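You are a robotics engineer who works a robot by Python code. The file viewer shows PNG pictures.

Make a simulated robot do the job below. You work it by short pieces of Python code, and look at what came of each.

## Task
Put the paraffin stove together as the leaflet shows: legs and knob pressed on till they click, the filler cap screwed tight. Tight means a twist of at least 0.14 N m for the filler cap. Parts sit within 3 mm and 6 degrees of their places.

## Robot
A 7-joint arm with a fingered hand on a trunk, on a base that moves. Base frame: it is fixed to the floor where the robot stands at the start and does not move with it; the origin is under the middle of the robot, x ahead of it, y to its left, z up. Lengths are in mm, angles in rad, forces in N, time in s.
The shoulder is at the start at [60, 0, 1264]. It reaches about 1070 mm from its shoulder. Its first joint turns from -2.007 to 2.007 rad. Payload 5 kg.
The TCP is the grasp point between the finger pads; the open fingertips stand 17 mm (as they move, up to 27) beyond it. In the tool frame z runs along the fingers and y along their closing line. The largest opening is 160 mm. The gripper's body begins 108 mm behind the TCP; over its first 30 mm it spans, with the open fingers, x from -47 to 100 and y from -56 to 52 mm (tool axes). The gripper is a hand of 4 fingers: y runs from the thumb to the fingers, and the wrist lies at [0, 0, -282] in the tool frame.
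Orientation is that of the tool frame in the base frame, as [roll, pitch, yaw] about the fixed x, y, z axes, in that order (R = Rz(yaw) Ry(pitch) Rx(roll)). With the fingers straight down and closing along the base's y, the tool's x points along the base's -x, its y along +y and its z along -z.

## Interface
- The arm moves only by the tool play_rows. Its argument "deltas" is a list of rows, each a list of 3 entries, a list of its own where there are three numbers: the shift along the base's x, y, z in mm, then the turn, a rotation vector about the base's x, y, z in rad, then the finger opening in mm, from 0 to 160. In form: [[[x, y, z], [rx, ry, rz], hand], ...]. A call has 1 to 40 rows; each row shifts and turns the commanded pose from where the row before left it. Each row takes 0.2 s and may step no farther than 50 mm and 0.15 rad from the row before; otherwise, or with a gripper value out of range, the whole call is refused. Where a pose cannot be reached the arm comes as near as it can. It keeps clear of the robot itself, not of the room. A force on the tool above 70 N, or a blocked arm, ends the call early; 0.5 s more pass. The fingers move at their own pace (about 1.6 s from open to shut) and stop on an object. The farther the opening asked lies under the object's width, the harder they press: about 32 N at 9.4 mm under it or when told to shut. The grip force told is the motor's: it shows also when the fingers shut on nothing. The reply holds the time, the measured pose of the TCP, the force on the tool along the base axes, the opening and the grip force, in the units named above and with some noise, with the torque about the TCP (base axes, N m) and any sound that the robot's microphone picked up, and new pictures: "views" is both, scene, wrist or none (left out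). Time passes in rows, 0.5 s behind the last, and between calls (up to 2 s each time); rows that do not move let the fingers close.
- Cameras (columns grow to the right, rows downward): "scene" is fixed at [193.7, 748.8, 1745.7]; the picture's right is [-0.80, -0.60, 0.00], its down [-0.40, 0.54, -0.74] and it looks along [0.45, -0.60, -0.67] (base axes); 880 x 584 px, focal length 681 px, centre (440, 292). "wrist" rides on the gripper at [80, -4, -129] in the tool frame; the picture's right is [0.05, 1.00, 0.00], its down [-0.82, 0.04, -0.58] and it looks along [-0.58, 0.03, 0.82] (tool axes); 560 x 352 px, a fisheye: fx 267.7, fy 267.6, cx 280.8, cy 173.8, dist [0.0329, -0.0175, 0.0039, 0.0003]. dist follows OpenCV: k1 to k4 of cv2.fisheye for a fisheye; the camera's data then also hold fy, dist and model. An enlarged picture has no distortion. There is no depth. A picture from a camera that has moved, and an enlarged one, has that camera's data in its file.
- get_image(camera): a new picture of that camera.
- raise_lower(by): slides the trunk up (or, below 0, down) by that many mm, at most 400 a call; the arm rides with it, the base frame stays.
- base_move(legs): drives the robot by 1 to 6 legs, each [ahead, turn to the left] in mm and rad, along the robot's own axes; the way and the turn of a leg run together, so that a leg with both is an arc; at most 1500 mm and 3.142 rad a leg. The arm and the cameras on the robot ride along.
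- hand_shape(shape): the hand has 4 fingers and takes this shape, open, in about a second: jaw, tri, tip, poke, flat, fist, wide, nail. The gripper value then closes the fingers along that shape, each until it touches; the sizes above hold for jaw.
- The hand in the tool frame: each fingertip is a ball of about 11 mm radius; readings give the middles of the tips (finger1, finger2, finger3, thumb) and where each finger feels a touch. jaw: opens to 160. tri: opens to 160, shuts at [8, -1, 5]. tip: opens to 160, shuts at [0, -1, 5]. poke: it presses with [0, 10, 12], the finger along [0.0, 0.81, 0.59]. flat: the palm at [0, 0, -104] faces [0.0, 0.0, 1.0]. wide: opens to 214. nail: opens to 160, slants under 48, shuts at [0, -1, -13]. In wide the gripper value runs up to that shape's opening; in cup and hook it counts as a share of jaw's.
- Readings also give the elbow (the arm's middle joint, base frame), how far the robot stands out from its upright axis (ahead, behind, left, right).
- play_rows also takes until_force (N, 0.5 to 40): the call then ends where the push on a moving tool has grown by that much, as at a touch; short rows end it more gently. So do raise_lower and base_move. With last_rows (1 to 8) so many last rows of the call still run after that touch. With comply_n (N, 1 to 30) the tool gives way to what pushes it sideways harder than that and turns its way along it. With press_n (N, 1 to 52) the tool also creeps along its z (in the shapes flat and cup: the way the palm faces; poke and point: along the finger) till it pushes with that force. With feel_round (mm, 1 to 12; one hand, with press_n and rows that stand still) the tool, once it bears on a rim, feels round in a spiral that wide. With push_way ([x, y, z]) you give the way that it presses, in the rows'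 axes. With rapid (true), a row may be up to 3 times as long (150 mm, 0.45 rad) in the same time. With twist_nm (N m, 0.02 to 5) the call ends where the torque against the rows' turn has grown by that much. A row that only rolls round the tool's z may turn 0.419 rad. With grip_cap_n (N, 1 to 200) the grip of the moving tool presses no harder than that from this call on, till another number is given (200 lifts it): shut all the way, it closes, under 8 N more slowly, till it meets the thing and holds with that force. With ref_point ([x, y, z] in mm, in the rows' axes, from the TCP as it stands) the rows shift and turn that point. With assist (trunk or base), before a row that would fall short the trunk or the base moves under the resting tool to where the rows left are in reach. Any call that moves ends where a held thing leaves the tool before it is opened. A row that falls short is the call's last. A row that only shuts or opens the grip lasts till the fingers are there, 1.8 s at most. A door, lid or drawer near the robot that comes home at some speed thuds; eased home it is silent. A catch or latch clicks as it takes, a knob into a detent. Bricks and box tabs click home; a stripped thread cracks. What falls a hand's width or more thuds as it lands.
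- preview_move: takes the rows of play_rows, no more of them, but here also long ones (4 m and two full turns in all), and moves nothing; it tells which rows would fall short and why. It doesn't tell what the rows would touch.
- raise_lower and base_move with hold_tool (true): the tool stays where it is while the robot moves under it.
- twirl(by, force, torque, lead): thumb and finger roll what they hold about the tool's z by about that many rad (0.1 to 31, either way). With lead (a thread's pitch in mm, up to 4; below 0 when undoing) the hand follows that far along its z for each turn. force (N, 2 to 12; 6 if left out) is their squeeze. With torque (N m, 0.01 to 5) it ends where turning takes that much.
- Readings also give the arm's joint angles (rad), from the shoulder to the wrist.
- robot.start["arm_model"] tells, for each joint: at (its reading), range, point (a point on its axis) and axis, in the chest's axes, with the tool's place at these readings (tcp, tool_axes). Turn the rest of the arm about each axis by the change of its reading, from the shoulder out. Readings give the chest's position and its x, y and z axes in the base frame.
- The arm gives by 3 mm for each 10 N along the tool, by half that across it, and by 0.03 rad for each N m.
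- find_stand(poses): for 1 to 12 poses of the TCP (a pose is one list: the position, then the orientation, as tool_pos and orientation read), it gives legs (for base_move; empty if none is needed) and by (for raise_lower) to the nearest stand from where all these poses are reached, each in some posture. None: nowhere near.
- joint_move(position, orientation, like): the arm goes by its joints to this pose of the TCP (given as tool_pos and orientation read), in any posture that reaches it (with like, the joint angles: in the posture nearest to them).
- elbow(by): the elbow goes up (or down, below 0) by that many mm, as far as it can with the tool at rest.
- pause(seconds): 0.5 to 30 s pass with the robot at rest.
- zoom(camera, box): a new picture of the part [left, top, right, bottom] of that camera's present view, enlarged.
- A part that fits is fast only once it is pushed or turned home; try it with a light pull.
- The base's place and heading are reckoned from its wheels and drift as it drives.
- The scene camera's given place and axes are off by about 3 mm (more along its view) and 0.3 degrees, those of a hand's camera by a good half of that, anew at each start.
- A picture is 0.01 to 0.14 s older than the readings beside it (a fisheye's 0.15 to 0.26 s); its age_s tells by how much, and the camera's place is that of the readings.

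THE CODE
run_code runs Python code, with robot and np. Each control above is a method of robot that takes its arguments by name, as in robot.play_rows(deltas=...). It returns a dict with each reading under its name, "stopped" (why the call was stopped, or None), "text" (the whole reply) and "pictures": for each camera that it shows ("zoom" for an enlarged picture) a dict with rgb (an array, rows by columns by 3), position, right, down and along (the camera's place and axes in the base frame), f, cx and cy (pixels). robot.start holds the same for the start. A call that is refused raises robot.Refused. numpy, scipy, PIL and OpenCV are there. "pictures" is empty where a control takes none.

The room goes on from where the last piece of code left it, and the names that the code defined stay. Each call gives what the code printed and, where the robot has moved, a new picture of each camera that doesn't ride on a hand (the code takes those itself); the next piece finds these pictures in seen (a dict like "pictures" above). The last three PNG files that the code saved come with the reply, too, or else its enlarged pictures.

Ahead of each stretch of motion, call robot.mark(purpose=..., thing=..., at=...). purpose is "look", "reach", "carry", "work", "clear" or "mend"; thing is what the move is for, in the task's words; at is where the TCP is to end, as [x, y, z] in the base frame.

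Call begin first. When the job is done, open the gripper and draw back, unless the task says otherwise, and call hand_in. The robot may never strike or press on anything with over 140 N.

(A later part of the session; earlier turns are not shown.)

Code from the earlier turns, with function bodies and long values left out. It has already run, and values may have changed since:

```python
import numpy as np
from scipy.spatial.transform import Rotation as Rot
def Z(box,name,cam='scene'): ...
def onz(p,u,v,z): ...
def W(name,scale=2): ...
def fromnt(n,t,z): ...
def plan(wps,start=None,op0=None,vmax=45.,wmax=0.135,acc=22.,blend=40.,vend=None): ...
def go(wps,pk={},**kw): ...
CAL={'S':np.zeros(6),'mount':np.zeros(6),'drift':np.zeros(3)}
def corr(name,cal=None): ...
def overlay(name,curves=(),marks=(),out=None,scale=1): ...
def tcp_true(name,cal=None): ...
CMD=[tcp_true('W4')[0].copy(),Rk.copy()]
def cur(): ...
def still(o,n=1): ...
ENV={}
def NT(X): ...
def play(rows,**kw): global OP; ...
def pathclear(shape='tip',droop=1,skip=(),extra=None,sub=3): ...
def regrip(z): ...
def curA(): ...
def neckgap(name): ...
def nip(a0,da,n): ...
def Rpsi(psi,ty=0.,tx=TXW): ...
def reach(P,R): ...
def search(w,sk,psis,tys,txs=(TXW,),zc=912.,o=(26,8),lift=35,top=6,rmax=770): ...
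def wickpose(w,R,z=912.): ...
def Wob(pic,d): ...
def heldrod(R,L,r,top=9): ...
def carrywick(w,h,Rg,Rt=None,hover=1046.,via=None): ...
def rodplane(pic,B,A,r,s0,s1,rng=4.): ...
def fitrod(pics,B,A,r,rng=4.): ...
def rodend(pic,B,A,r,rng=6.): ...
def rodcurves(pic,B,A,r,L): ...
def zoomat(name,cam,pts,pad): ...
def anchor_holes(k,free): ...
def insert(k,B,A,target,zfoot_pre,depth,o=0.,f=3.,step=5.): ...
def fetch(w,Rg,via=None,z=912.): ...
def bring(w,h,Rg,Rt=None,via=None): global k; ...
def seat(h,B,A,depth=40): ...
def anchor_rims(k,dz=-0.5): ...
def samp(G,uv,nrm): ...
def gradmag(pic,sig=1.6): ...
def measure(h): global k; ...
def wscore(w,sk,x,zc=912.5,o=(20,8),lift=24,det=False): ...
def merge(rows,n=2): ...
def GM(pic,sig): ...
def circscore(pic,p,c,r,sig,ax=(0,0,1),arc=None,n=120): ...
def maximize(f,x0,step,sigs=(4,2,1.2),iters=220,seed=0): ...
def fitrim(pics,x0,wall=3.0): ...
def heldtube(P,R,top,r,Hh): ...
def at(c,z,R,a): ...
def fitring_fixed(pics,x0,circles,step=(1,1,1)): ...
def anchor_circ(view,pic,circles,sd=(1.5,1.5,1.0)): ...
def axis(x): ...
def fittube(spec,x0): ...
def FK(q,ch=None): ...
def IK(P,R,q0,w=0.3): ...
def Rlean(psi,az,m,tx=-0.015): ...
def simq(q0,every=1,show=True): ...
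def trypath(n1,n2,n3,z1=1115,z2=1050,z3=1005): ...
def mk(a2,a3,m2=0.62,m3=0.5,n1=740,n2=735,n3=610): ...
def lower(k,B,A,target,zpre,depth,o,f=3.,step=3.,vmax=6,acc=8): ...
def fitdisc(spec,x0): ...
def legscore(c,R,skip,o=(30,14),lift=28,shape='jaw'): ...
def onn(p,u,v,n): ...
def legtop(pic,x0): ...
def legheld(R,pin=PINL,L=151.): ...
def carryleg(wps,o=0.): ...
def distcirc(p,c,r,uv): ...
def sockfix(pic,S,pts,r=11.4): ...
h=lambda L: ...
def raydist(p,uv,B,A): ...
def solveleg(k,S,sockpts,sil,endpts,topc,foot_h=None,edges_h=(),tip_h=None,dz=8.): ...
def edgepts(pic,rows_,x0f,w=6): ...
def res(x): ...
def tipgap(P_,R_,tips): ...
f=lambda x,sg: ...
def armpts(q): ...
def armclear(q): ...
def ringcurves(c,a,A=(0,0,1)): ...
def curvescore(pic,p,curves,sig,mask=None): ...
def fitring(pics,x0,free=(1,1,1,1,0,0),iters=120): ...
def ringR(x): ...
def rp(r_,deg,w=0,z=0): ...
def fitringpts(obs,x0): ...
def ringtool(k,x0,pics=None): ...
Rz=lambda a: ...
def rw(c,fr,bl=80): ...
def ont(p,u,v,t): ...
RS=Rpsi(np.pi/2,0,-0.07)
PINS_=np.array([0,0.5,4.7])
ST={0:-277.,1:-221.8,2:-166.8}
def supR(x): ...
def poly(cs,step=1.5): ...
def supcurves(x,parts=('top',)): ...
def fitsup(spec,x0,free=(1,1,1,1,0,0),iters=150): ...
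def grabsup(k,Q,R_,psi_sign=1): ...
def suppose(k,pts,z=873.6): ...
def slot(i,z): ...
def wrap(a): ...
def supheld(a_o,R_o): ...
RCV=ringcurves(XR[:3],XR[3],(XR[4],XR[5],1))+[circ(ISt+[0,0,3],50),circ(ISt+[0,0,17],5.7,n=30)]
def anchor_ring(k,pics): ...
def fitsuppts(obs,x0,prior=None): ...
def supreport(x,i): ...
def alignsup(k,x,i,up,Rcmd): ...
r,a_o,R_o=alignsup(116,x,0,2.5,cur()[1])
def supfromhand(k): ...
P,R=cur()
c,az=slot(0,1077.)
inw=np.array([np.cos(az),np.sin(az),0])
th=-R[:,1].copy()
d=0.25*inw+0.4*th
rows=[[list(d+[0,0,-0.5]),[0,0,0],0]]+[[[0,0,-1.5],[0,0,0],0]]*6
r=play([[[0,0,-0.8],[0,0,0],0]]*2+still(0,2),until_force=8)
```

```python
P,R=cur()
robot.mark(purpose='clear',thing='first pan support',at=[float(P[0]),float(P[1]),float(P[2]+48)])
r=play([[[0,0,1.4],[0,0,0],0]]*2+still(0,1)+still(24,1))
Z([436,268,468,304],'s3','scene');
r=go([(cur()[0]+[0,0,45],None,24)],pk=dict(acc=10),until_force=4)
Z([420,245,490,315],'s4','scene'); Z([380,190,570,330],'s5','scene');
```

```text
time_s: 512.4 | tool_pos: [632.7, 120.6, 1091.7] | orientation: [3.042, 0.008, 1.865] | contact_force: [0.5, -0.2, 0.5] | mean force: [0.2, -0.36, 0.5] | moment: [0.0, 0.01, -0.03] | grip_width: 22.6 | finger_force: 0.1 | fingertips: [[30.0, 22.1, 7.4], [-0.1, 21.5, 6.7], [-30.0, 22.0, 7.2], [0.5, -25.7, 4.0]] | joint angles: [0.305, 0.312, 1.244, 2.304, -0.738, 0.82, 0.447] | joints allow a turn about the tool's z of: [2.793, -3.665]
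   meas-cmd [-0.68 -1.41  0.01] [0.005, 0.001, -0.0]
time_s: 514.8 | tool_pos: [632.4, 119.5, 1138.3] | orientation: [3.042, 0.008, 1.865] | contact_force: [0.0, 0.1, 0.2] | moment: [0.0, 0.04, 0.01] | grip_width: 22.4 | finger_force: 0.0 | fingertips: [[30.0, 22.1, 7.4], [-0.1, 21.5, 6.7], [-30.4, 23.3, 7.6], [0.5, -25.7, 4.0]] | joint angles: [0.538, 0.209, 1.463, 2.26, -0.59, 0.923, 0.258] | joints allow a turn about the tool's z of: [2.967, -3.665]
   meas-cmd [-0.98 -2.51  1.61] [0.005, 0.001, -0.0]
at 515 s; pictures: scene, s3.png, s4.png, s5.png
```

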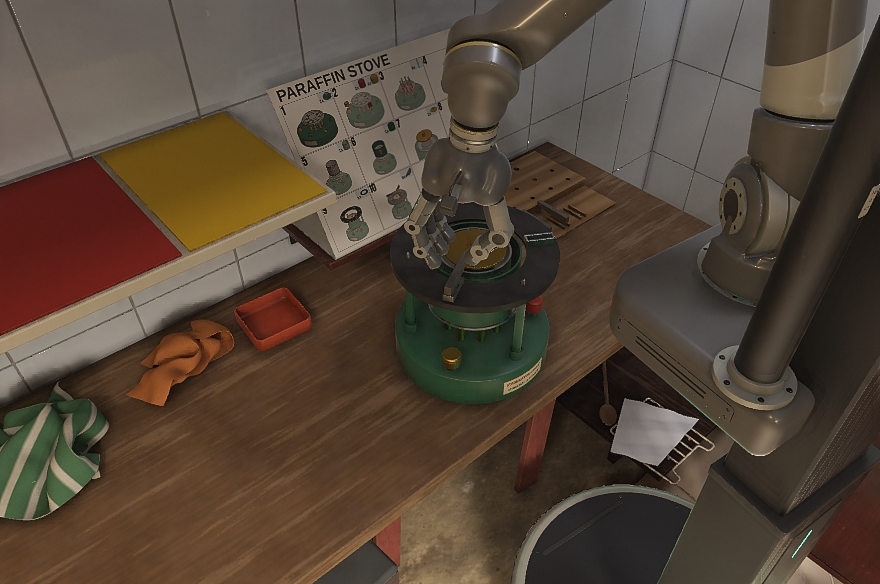

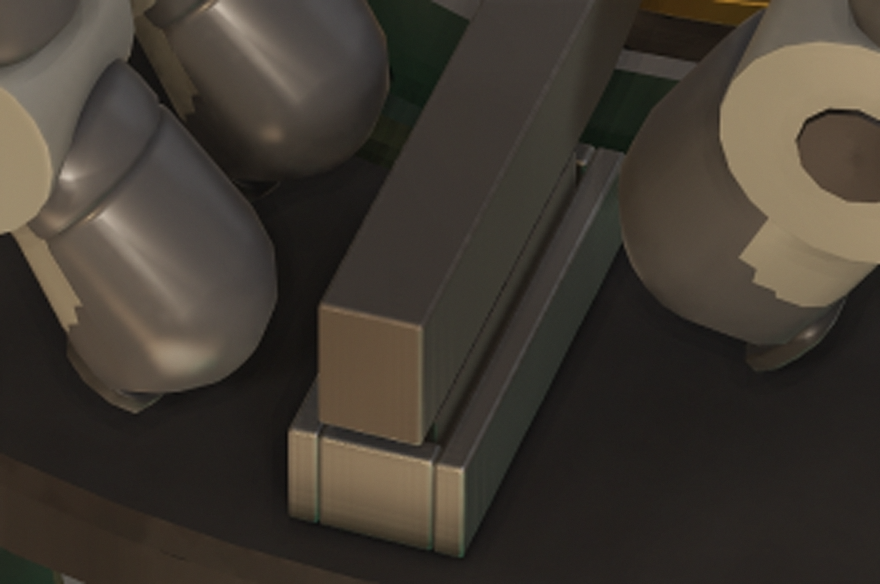

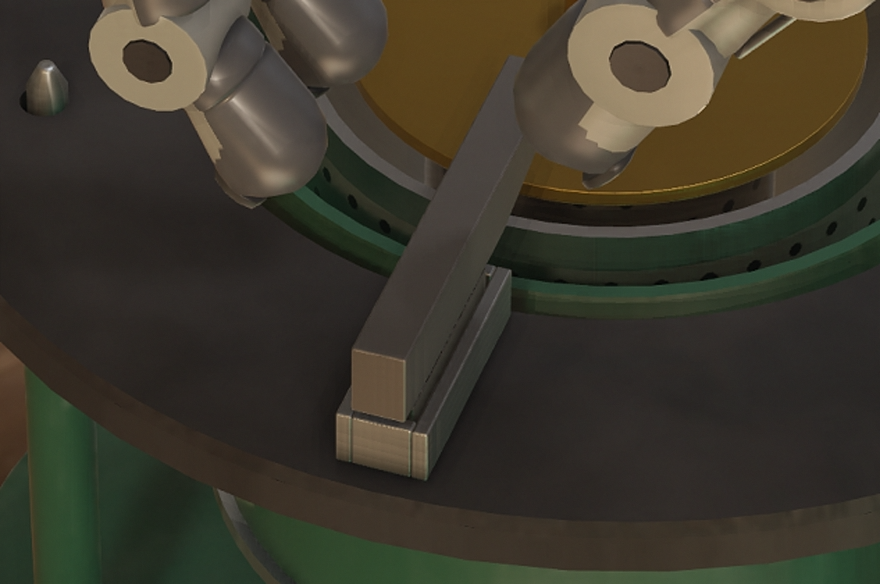

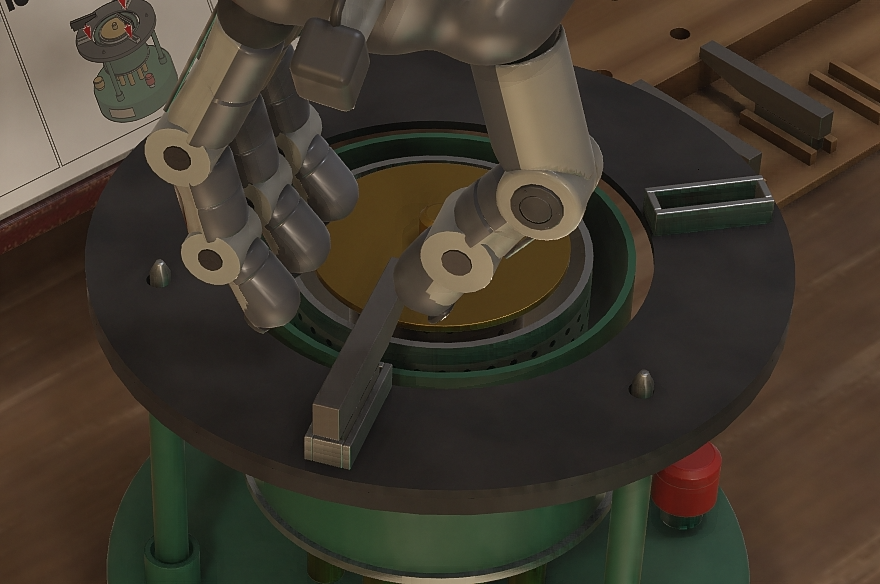

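```python
c,az=slot(0,1095.)
x=fitsuppts([('s3',(320,304),(-24,5,0),1),('s3',(423,324),(-24,-5,0),1),('s3',(420,443),(-24,-5,-14),1),('s3',(318,421),(-24,5,-14),1)],np.r_[c,az,0,0],prior=lambda x:np.r_[(x[:2]-c[:2])/.3,wrap(x[3]-az)/.005,x[4:]/.005])
print(x,c,az)
print(list(ENV.keys()), PINS_, a_o, R_o)
print(RS, Rpsi(np.pi/2,0,-0.07))
```

```text
[-1.9 -1.2  0.2  3.2  2.   0.2 -0.1 -2.3  0.4  0.3  0.6  1.5 -0.4]
[ 631.    133.2  1094.25    5.01    0.01   -0.  ] [ 630.87  133.11 1095.  ] 5.009282747710459
['table', 'wall', 'lowtray', 'block', 'rail0', 'sup1', 'rail1', 'sup2', 'rail2', 'tank', 'plate', 'knob', 'sockA', 'sockB', 'sockC', 'neck', 'shelf', 'leaflet', 'platering', 'cap', 'innerS', 'outerS', 'casingS', 'spreaderS', 'sknobS', 'wshelf', 'legA', 'legB', 'legC', 'ringS', 'box0_0', 'box0_1', 'box0_2', 'box1_0', 'box1_1', 'box1_2', 'box2_0', 'box2_1', 'box2_2'] [0.  0.5 4.7] [11.08  0.58 -1.98] [[-1.    0.01 -0.01]
 [ 0.01  0.99  0.1 ]
 [ 0.01  0.1  -0.99]]
[[-0.98  0.22  0.02]
 [ 0.22  0.97  0.07]
 [ 0.    0.07 -1.  ]] [[-0.98  0.22  0.02]
 [ 0.22  0.97  0.07]
 [ 0.    0.07 -1.  ]]
at 515 s; pictures: none, as the robot has not moved
```

```python
print(ENV['box0_0'],ENV['sup1'],ENV['shelf'],ENV['leaflet'],ENV['ringS'])
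def addsup(i):
    c,az=slot(i,0.)
    for j,s in enumerate(np.linspace(-20,58,9)):
        q=NT(np.array([c+s*np.array([np.cos(az),np.sin(az),0])]))[0]
        e=ENV['box0_0']
        ENV['S%d_%d'%(i,j)]=('cyl',q[0],q[1],7,1077,1095) if e[0]=='cyl' else None
print(ENV['box0_0'][0])
GS=fromnt(798,ST[1],867)-RS@PINS_
P,R=cur()
wps=[(fromnt(700,20,1150),Rpsi(1.15,0,-0.08),24,80),(fromnt(790,-215,1040),RS,24,80),(GS+[0,0,32],RS,24)]
rows=plan(wps,acc=14); print(len(rows)); print(pathclear('jaw',0))
qs=simq(r['joint angles'],every=2); print([armclear(q) for q in qs[::3]])
```

```text
('c', np.float64(594.1278043803654), np.float64(254.0018563056849), 9, 1067, 1077.5, None) ('b', array([ 761.5, -226.7,  845. ]), array([ 848. , -216.7,  873.7])) ('b', array([ 850, -120,  965]), array([1050,  330,  985])) ('h', array([[-0.87,  0.  ,  0.49],
       [ 0.  , -1.  ,  0.  ],
       [ 0.  ,  1.  ,  0.  ],
       [ 0.  ,  0.  ,  1.  ],
       [ 0.  ,  0.  , -1.  ]]), array([-258.01,  116.  ,  318.  , 1250.  , -986.  ])) ('c', 638.8, 174.5, 135.5, 1055, 1067.5, 82)
c
18
[(19.6, 18, 'sup1', 'f3tip'), (26.7, 18, 'block', 'f3tip'), (27.5, 18, 'sup2', 'f1tip'), (37.1, 15, 'leaflet', 'f3'), (37.8, 16, 'shelf', 'f3')]
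2 [0.67, 0.23, 1.53, 2.27, -0.61, 0.93, 0.14] 0.0 399
4 [0.95, 0.36, 1.65, 2.28, -0.74, 1.0, -0.18] 0.0 397
6 [1.09, 0.5, 1.61, 2.22, -0.87, 1.11, -0.57] 0.0 415
8 [1.14, 0.62, 1.5, 2.13, -0.99, 1.19, -0.94] 0.0 445
10 [1.13, 0.73, 1.35, 2.03, -1.1, 1.22, -1.21] 0.0 477
12 [1.11, 0.85, 1.22, 1.89, -1.19, 1.26, -1.49] 0.0 521
14 [1.06, 0.99, 1.09, 1.75, -1.27, 1.24, -1.68] 0.0 560
16 [1.0, 1.12, 1.0, 1.71, -1.35, 1.14, -1.62] 0.0 572
18 [0.98, 1.16, 0.96, 1.69, -1.38, 1.11, -1.6] 0.0 577
[(211, 'wshelf'), (247, 'wshelf'), (261, 'ringS'), (236, 'leaflet'), (165, 'leaflet'), (95, 'leaflet')]
at 515 s; pictures: none, as the robot has not moved
```

```python
def addsup(i):
    c,az=slot(i,0.)
    for j,s in enumerate(np.linspace(-20,58,9)):
        q=NT(np.array([c+s*np.array([np.cos(az),np.sin(az),0])]))[0]
        ENV['S%d_%d'%(i,j)]=('c',q[0],q[1],7,1077,1095,None)
addsup(0)
print(pathclear('jaw',0))
robot.mark(purpose='reach',thing='second pan support',at=[float(v) for v in GS])
r=go(wps,pk=dict(acc=14))
k=119; CAL['w%d'%k]=np.array([0,.8,-.5,0,0,0]); W('W%d'%k); Z([190,50,370,230],'w%da'%k,'wrist');
```

```text
[(19.6, 18, 'sup1', 'f3tip'), (26.7, 18, 'block', 'f3tip'), (27.5, 18, 'sup2', 'f1tip'), (28.7, 1, 'S0_3', 'thtip'), (28.8, 1, 'S0_4', 'thtip')]
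time_s: 518.8 | tool_pos: [728.2, -394.7, 903.7] | orientation: [3.069, -0.003, 2.922] | contact_force: [-0.4, 0.1, 0.5] | moment: [-0.02, 0.01, 0.0] | grip_width: 22.4 | finger_force: 0.1 | fingertips: [[30.2, 23.3, 6.5], [-0.1, 21.5, 6.7], [-30.4, 23.3, 7.6], [0.5, -25.7, 4.0]] | joint angles: [0.986, 1.166, 0.963, 1.681, -1.37, 1.119, -1.62] | joints allow a turn about the tool's z of: [6.283, -1.396]
   meas-cmd [-1.65 -2.72  0.05] [0.003, 0.002, 0.001]
at 519 s; pictures: scene, W119.png, w119a.png
```

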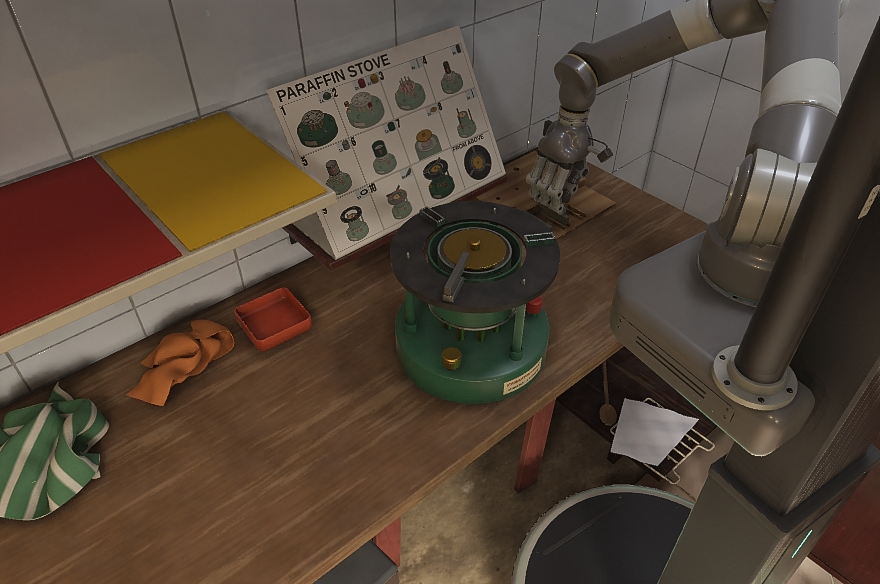

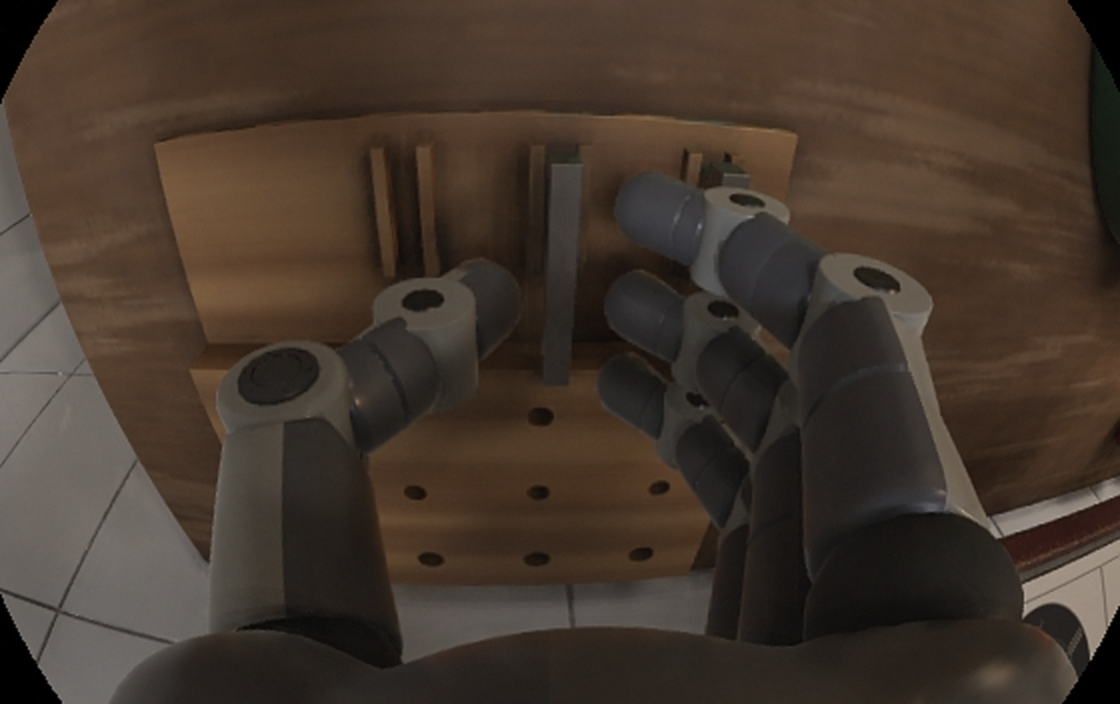

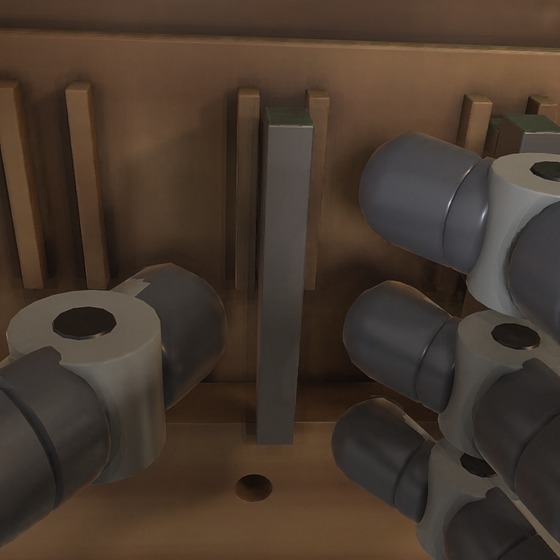

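```python
pts=[(269,125),(312,126),(257,443),(293,444)]
p=corr('w119a'); Q=NT(np.array([onz(p,*q,873.6) for q in pts]))[:,:2]; print(Q.round(1), np.linalg.norm(Q[2:].mean(0)-Q[:2].mean(0)))
XS1=suppose(119,pts); print(XS1)
Z([330,50,420,140],'w119b','wrist')
Z([385,195,565,315],'s6','scene'); overlay('s6',RCV,scale=2)
Z([412,200,454,228],'s7','scene'); overlay('s7',RCV)
```

```text
[[ 763.1 -225.2]
 [ 763.  -216.2]
 [ 848.3 -225.1]
 [ 848.7 -215.2]] 85.4706622131654
length 85.5
[ 719.68 -387.57  873.6    -0.21    0.      0.  ]
at 519 s; pictures: s6_o.png, s7.png, s7_o.png
```

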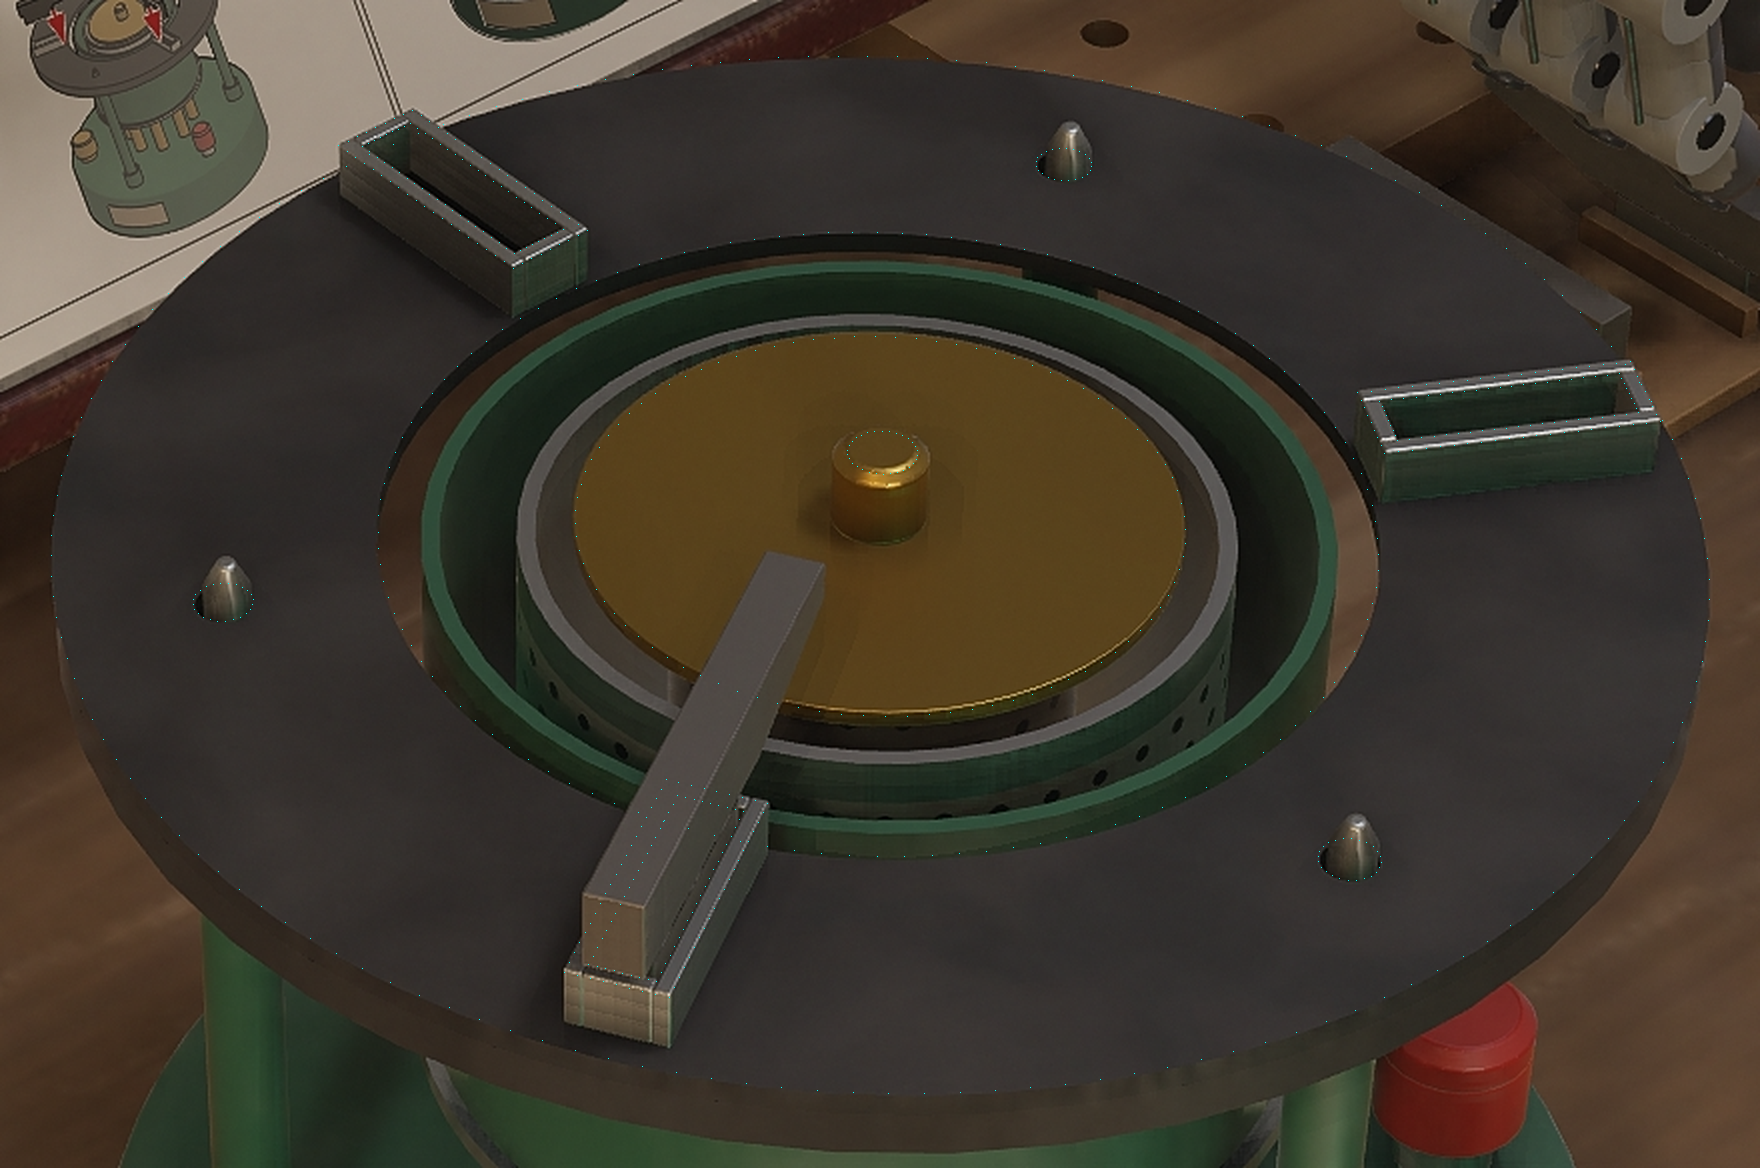

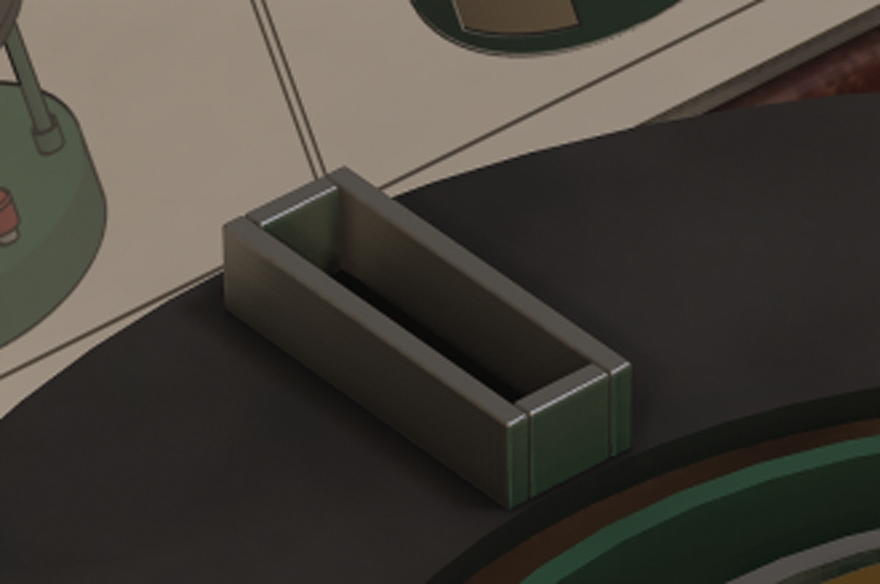

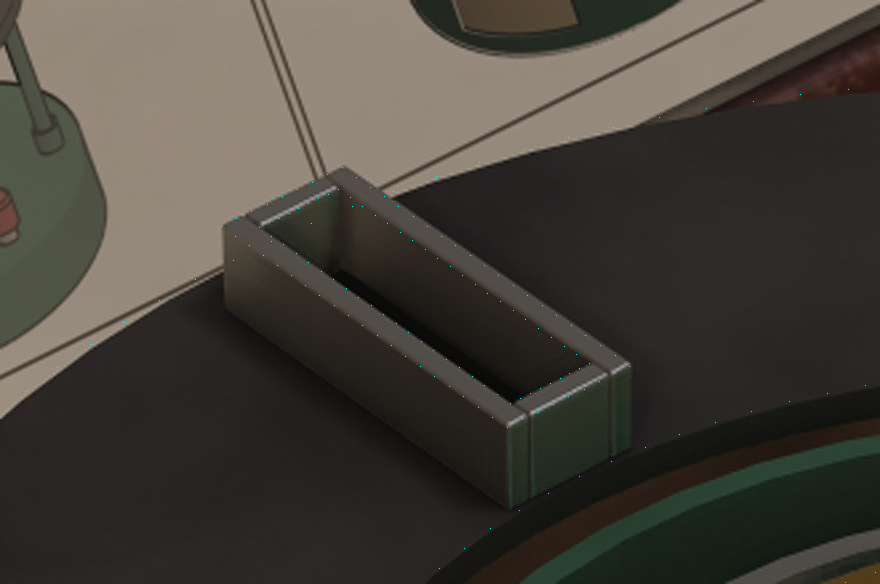

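```python
r=grabsup(119,Q,RS)
k=120; CAL['w%d'%k]=np.array([0,.8,-.5,0,0,0]); W('W%d'%k); Z([190,50,370,230],'w%da'%k,'wrist');
```

```text
time_s: 520.6 | tool_pos: [731.7, -394.2, 872.5] | orientation: [3.068, -0.004, 2.931] | contact_force: [0.6, 0.3, -1.2] | moment: [-0.01, 0.01, 0.02] | grip_width: 22.4 | finger_force: 0.1 | fingertips: [[30.2, 23.3, 6.5], [-0.1, 21.5, 6.7], [-30.4, 23.3, 7.6], [0.5, -25.7, 4.0]] | joint angles: [0.958, 1.213, 0.923, 1.656, -1.389, 1.075, -1.604] | joints allow a turn about the tool's z of: [6.283, -1.396]
   meas-cmd [ 0.51 -3.29  0.55] [0.004, 0.003, 0.003]
time_s: 522.7 | tool_pos: [731.8, -394.0, 872.5] | orientation: [3.068, -0.004, 2.931] | contact_force: [0.4, 1.1, -0.3] | mean force: [0.25, 0.27, 0.43] | moment: [0.03, -0.03, -0.01] | grip_width: 6.0 | finger_force: 12.6 | fingertips: [[29.4, 13.3, 6.8], [-0.2, 13.0, 6.0], [-29.6, 11.8, 7.4], [-0.3, -15.8, 3.7]] | touch: [[30.7, 5.1, 5.4], [-0.6, 3.9, 6.9], [-30.1, 4.0, 6.1], [0.0, -6.1, 4.2]] | joint angles: [0.958, 1.213, 0.923, 1.658, -1.389, 1.075, -1.602] | joints allow a turn about the tool's z of: [6.283, -1.396]
   meas-cmd [ 0.61 -3.09  0.55] [0.004, 0.003, 0.003]
[[30.7, 5.1, 5.4], [-0.6, 3.9, 6.9], [-30.1, 4.0, 6.1], [0.0, -6.1, 4.2]]
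at 523 s; pictures: scene, W120.png, w120a.png
```

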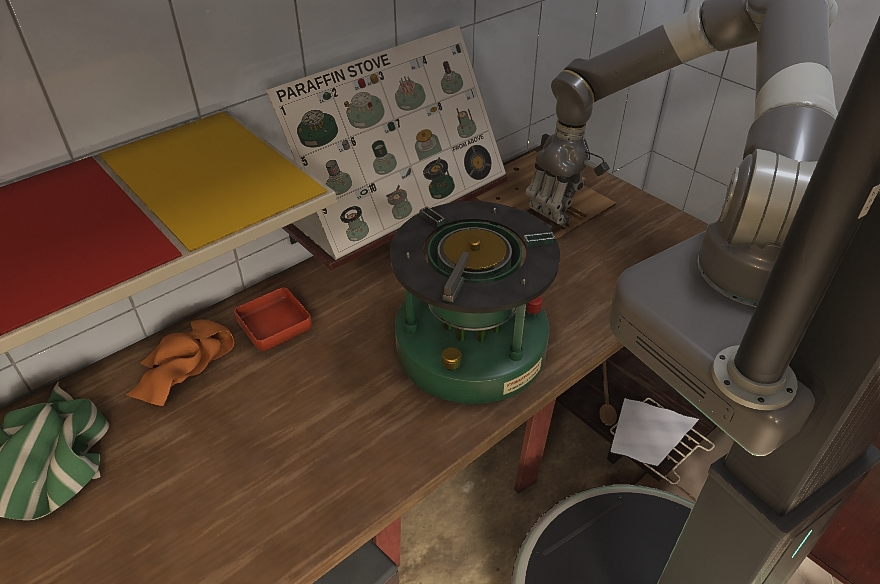

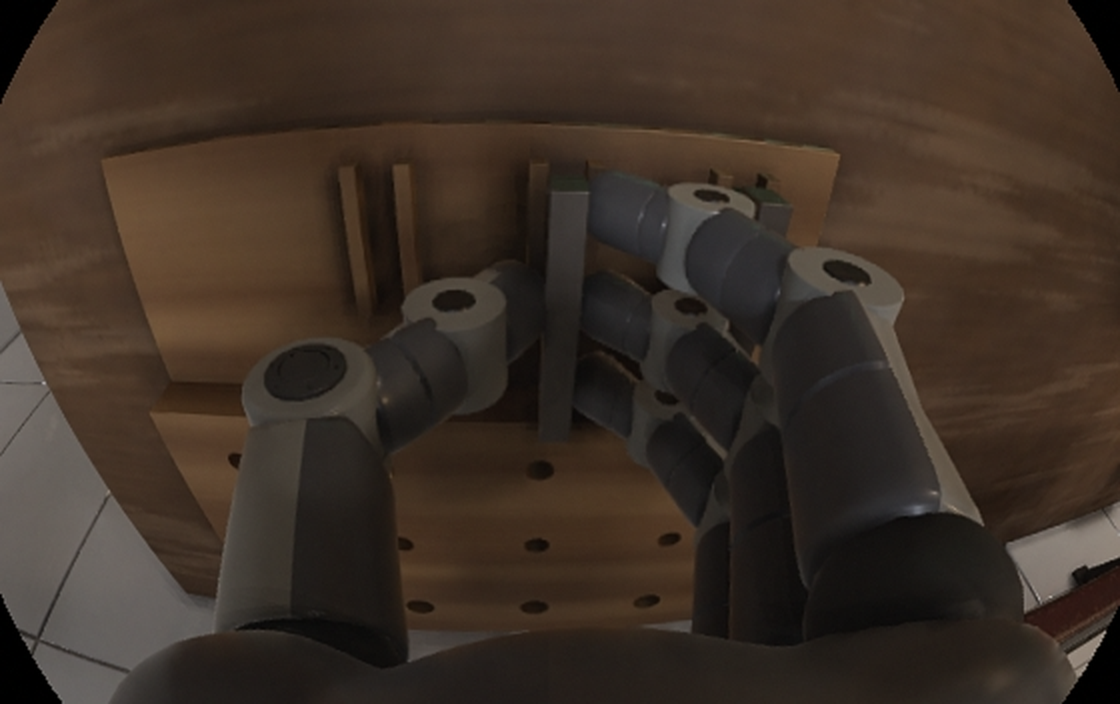

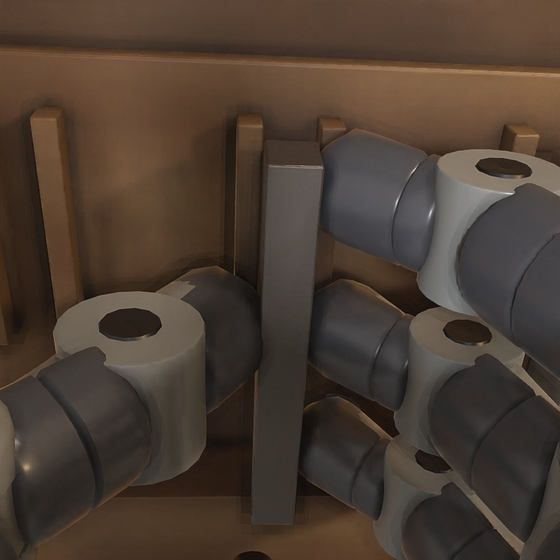

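```python
obs=[('w120a',(268,166),(-24,-5,0),1),('w120a',(322.5,167),(-24,5,0),1),('w120a',(253,524),(62,-5,0),1),('w120a',(293,525),(62,5,0),1),('w120a',(264,141),(-24,-5,-14),1),('w120a',(318,142),(-24,5,-14),1)]
x=fitsuppts(obs,XS1,prior=lambda x:np.r_[(x[2]-873.6)/.5,x[4]/.005]); print(x.round(3))
Pt,Rt=tcp_true('W120'); a_n=Rt.T@(x[:3]-Pt); R_n=Rt.T@supR(x); print(a_n,R_n.round(3),a_o,R_o.round(3))
Z([262,78,306,110],'w120b','wrist'); overlay('w120b',supcurves(x,('top','heel','R')))
overlay('w120a',supcurves(x,('top','heel','R')),scale=2)
```

```text
[-1.6 -0.7  1.7  0.5 -0.9 -0.1  1.  -0.9  0.3 -0.1 -0.6  0.9  0.6 -0.6]
[ 719.21 -388.99  873.89   -0.21   -0.      0.02]
[12.13  0.13 -1.99] [[-1.   -0.    0.01]
 [-0.    1.    0.05]
 [-0.01  0.05 -1.  ]] [11.08  0.58 -1.98] [[-1.    0.01 -0.01]
 [ 0.01  0.99  0.1 ]
 [ 0.01  0.1  -0.99]]
at 523 s; pictures: w120b.png, w120b_o.png, w120a_o.png
```

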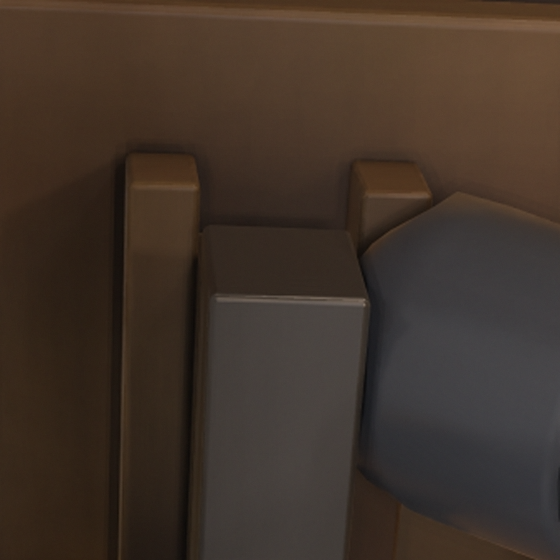

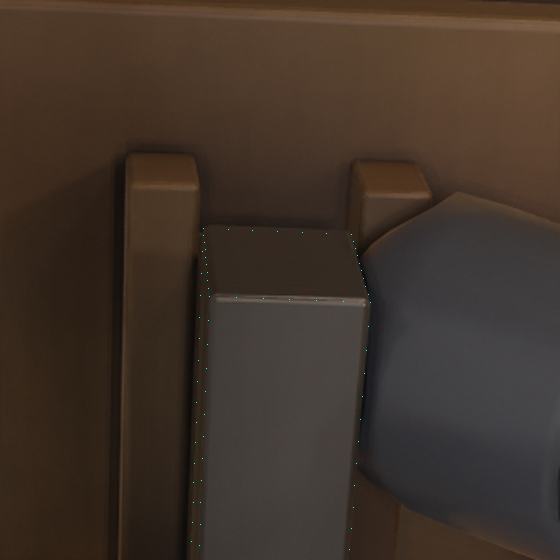

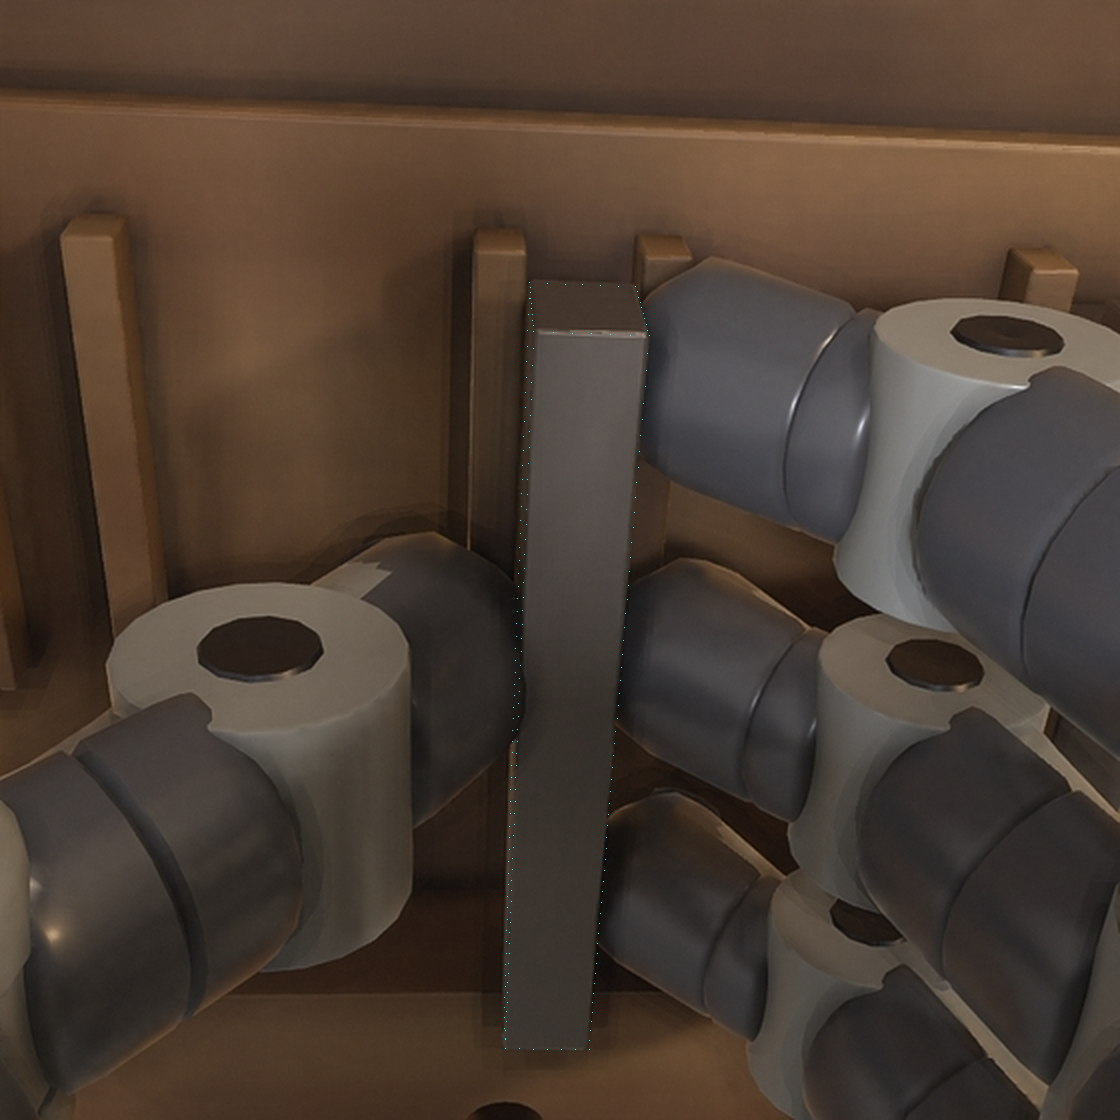

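```python
ENV.pop('sup1',None)
a_o=a_n.copy(); R_o=R_n@Rot.from_rotvec([-0.025,0,0]).as_matrix(); print(R_o.round(3))
c,az=slot(2,1112.); Rh=Rz(az)@R_o.T; Ph=c-Rh@a_o; print(Ph,NT(Ph[None]),reach(Ph,Rh))
P,R=cur()
wps=[(P+[0,0,60],R,0,25),(fromnt(745,-190,1060),Rpsi(0.75,0,-0.07),0,60),(fromnt(730,-30,1160),Rpsi(-0.45,0,-0.07),0,60),(Ph+[0,0,45]+fromnt(0,-10,0),Rh,0,30),(Ph,Rh,0)]
rows=plan(wps,pk=None) if False else plan(wps,acc=12); print(len(rows)); print(pathclear('jaw',0,skip=('rail1','lowtray','block'),extra=supheld(a_o,R_o)))
qs=simq(r['joint angles'],every=3); print([armclear(q) for q in qs[::3]])
```

```text
[[-1.   -0.    0.01]
 [-0.    1.    0.07]
 [-0.01  0.07 -1.  ]]
[ 754.1     9.88 1109.94] [[ 733.61  174.79 1109.94]] 506.3999547248599
30
[(6.5, 30, 'box2_0', 'held'), (6.5, 30, 'box2_1', 'held'), (6.5, 30, 'box2_2', 'held'), (8.0, 1, 'table', 'held'), (12.9, 1, 'sup2', 'f3')]
3 [0.99, 1.12, 0.98, 1.7, -1.35, 1.13, -1.63] 0.0 573
6 [1.07, 0.97, 1.06, 1.83, -1.26, 1.13, -1.25] 0.0 538
9 [1.15, 0.81, 1.14, 1.95, -1.15, 1.11, -0.85] 0.0 505
12 [1.16, 0.66, 1.2, 2.02, -1.03, 1.08, -0.42] 0.0 480
15 [1.11, 0.51, 1.24, 2.07, -0.91, 1.07, 0.01] 0.0 466
18 [1.02, 0.38, 1.24, 2.07, -0.78, 1.09, 0.43] 0.0 464
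21 [0.81, 0.32, 1.17, 2.05, -0.74, 1.13, 0.91] 0.0 471
24 [0.54, 0.35, 1.06, 2.0, -0.77, 1.19, 1.45] 0.0 487
27 [0.3, 0.41, 0.96, 1.92, -0.81, 1.25, 1.94] 0.0 511
30 [0.2, 0.49, 0.91, 1.93, -0.86, 1.17, 2.09] 0.0 506
[(66, 'leaflet'), (108, 'leaflet'), (167, 'leaflet'), (215, 'leaflet'), (243, 'leaflet'), (261, 'ringS'), (261, 'ringS'), (261, 'ringS'), (245, 'wshelf'), (192, 'wshelf')]
at 523 s; pictures: none, as the robot has not moved
```

```python
robot.mark(purpose='carry',thing='second pan support, into its slot in the top ring',at=[float(Ph[0]),float(Ph[1]),1093.])
r=go(wps,pk=dict(acc=12))
k=121; CAL['w%d'%k]=np.array([0,.8,-.5,0,0,0]); W('W%d'%k); Z([190,50,370,230],'w%da'%k,'wrist'); Z([140,120,420,330],'w%dc'%k,'wrist'); Z([408,185,462,228],'s8','scene');
```

```text
time_s: 529.2 | tool_pos: [753.5, 8.0, 1110.2] | orientation: [3.07, -0.004, -0.221] | contact_force: [0.2, 0.0, -1.0] | moment: [-0.02, -0.05, -0.02] | grip_width: 5.6 | finger_force: 11.8 | fingertips: [[29.4, 13.3, 6.8], [-0.2, 13.0, 6.0], [-29.6, 11.8, 7.4], [-0.3, -15.8, 3.7]] | touch: [[29.6, 3.8, 5.8], [0.3, 4.0, 5.5], [-29.8, 3.2, 6.6], [-0.7, -6.3, 4.1]] | joint angles: [0.216, 0.49, 0.915, 1.936, -0.86, 1.173, 2.084] | joints allow a turn about the tool's z of: [1.047, -5.236]
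   meas-cmd [-0.6  -1.88  0.26] [0.002, 0.001, 0.002]
at 529 s; pictures: scene, w121a.png, w121c.png, s8.png
```

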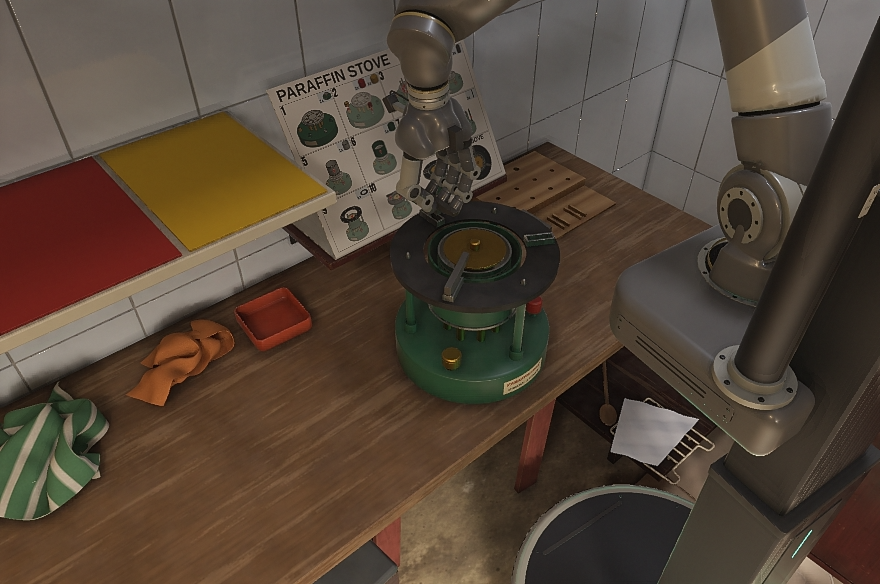

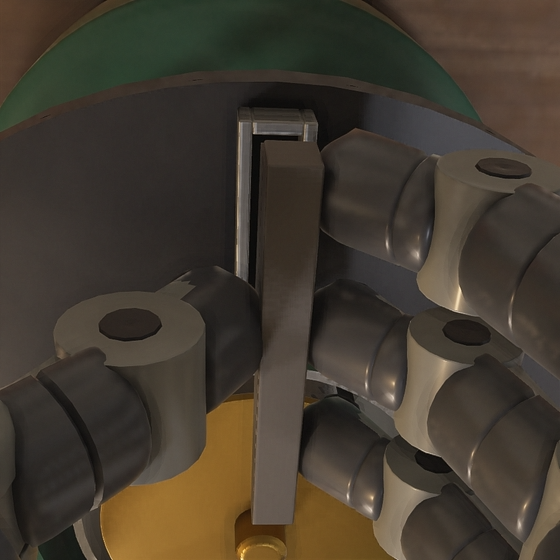

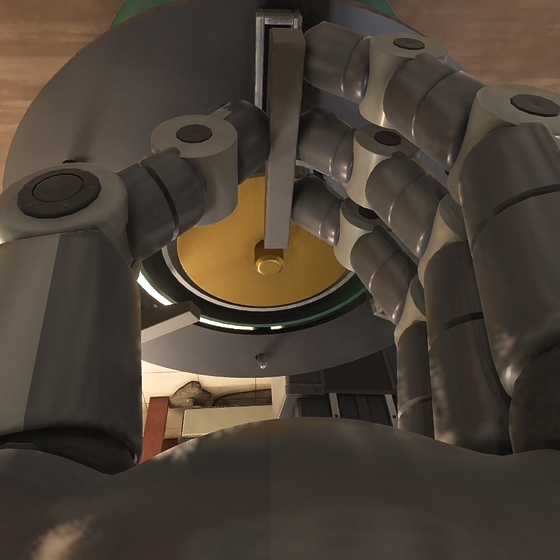

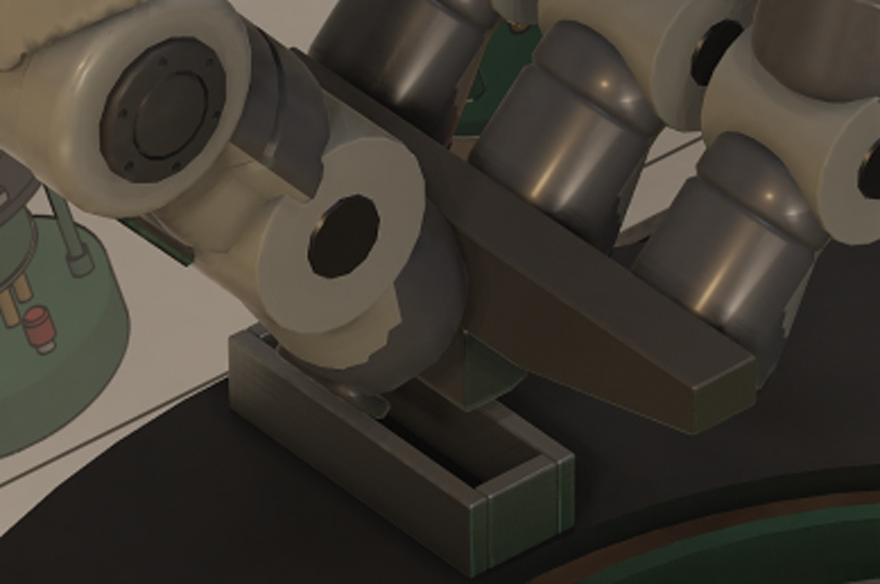

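```python
Z([256,72,306,112],'w121b','wrist'); Z([424,200,460,226],'s9','scene')
anchor_ring(121,['w121a','w121c'])
x=supfromhand(121); supreport(x,2)
overlay('w121b',list(RCV)+supcurves(x,('top','heel','R')),scale=2); overlay('s9',list(RCV)+supcurves(x,('top','R','tabR')))
```

```text
anchor [0.44 0.96 1.39 0.  ] 0.415
tab bottom (along, across, up) [-1.71  0.69  8.8 ] yaw 0.002 pitch -0.002 roll -0.001
at 529 s; pictures: s9.png, w121b_o.png, s9_o.png
```

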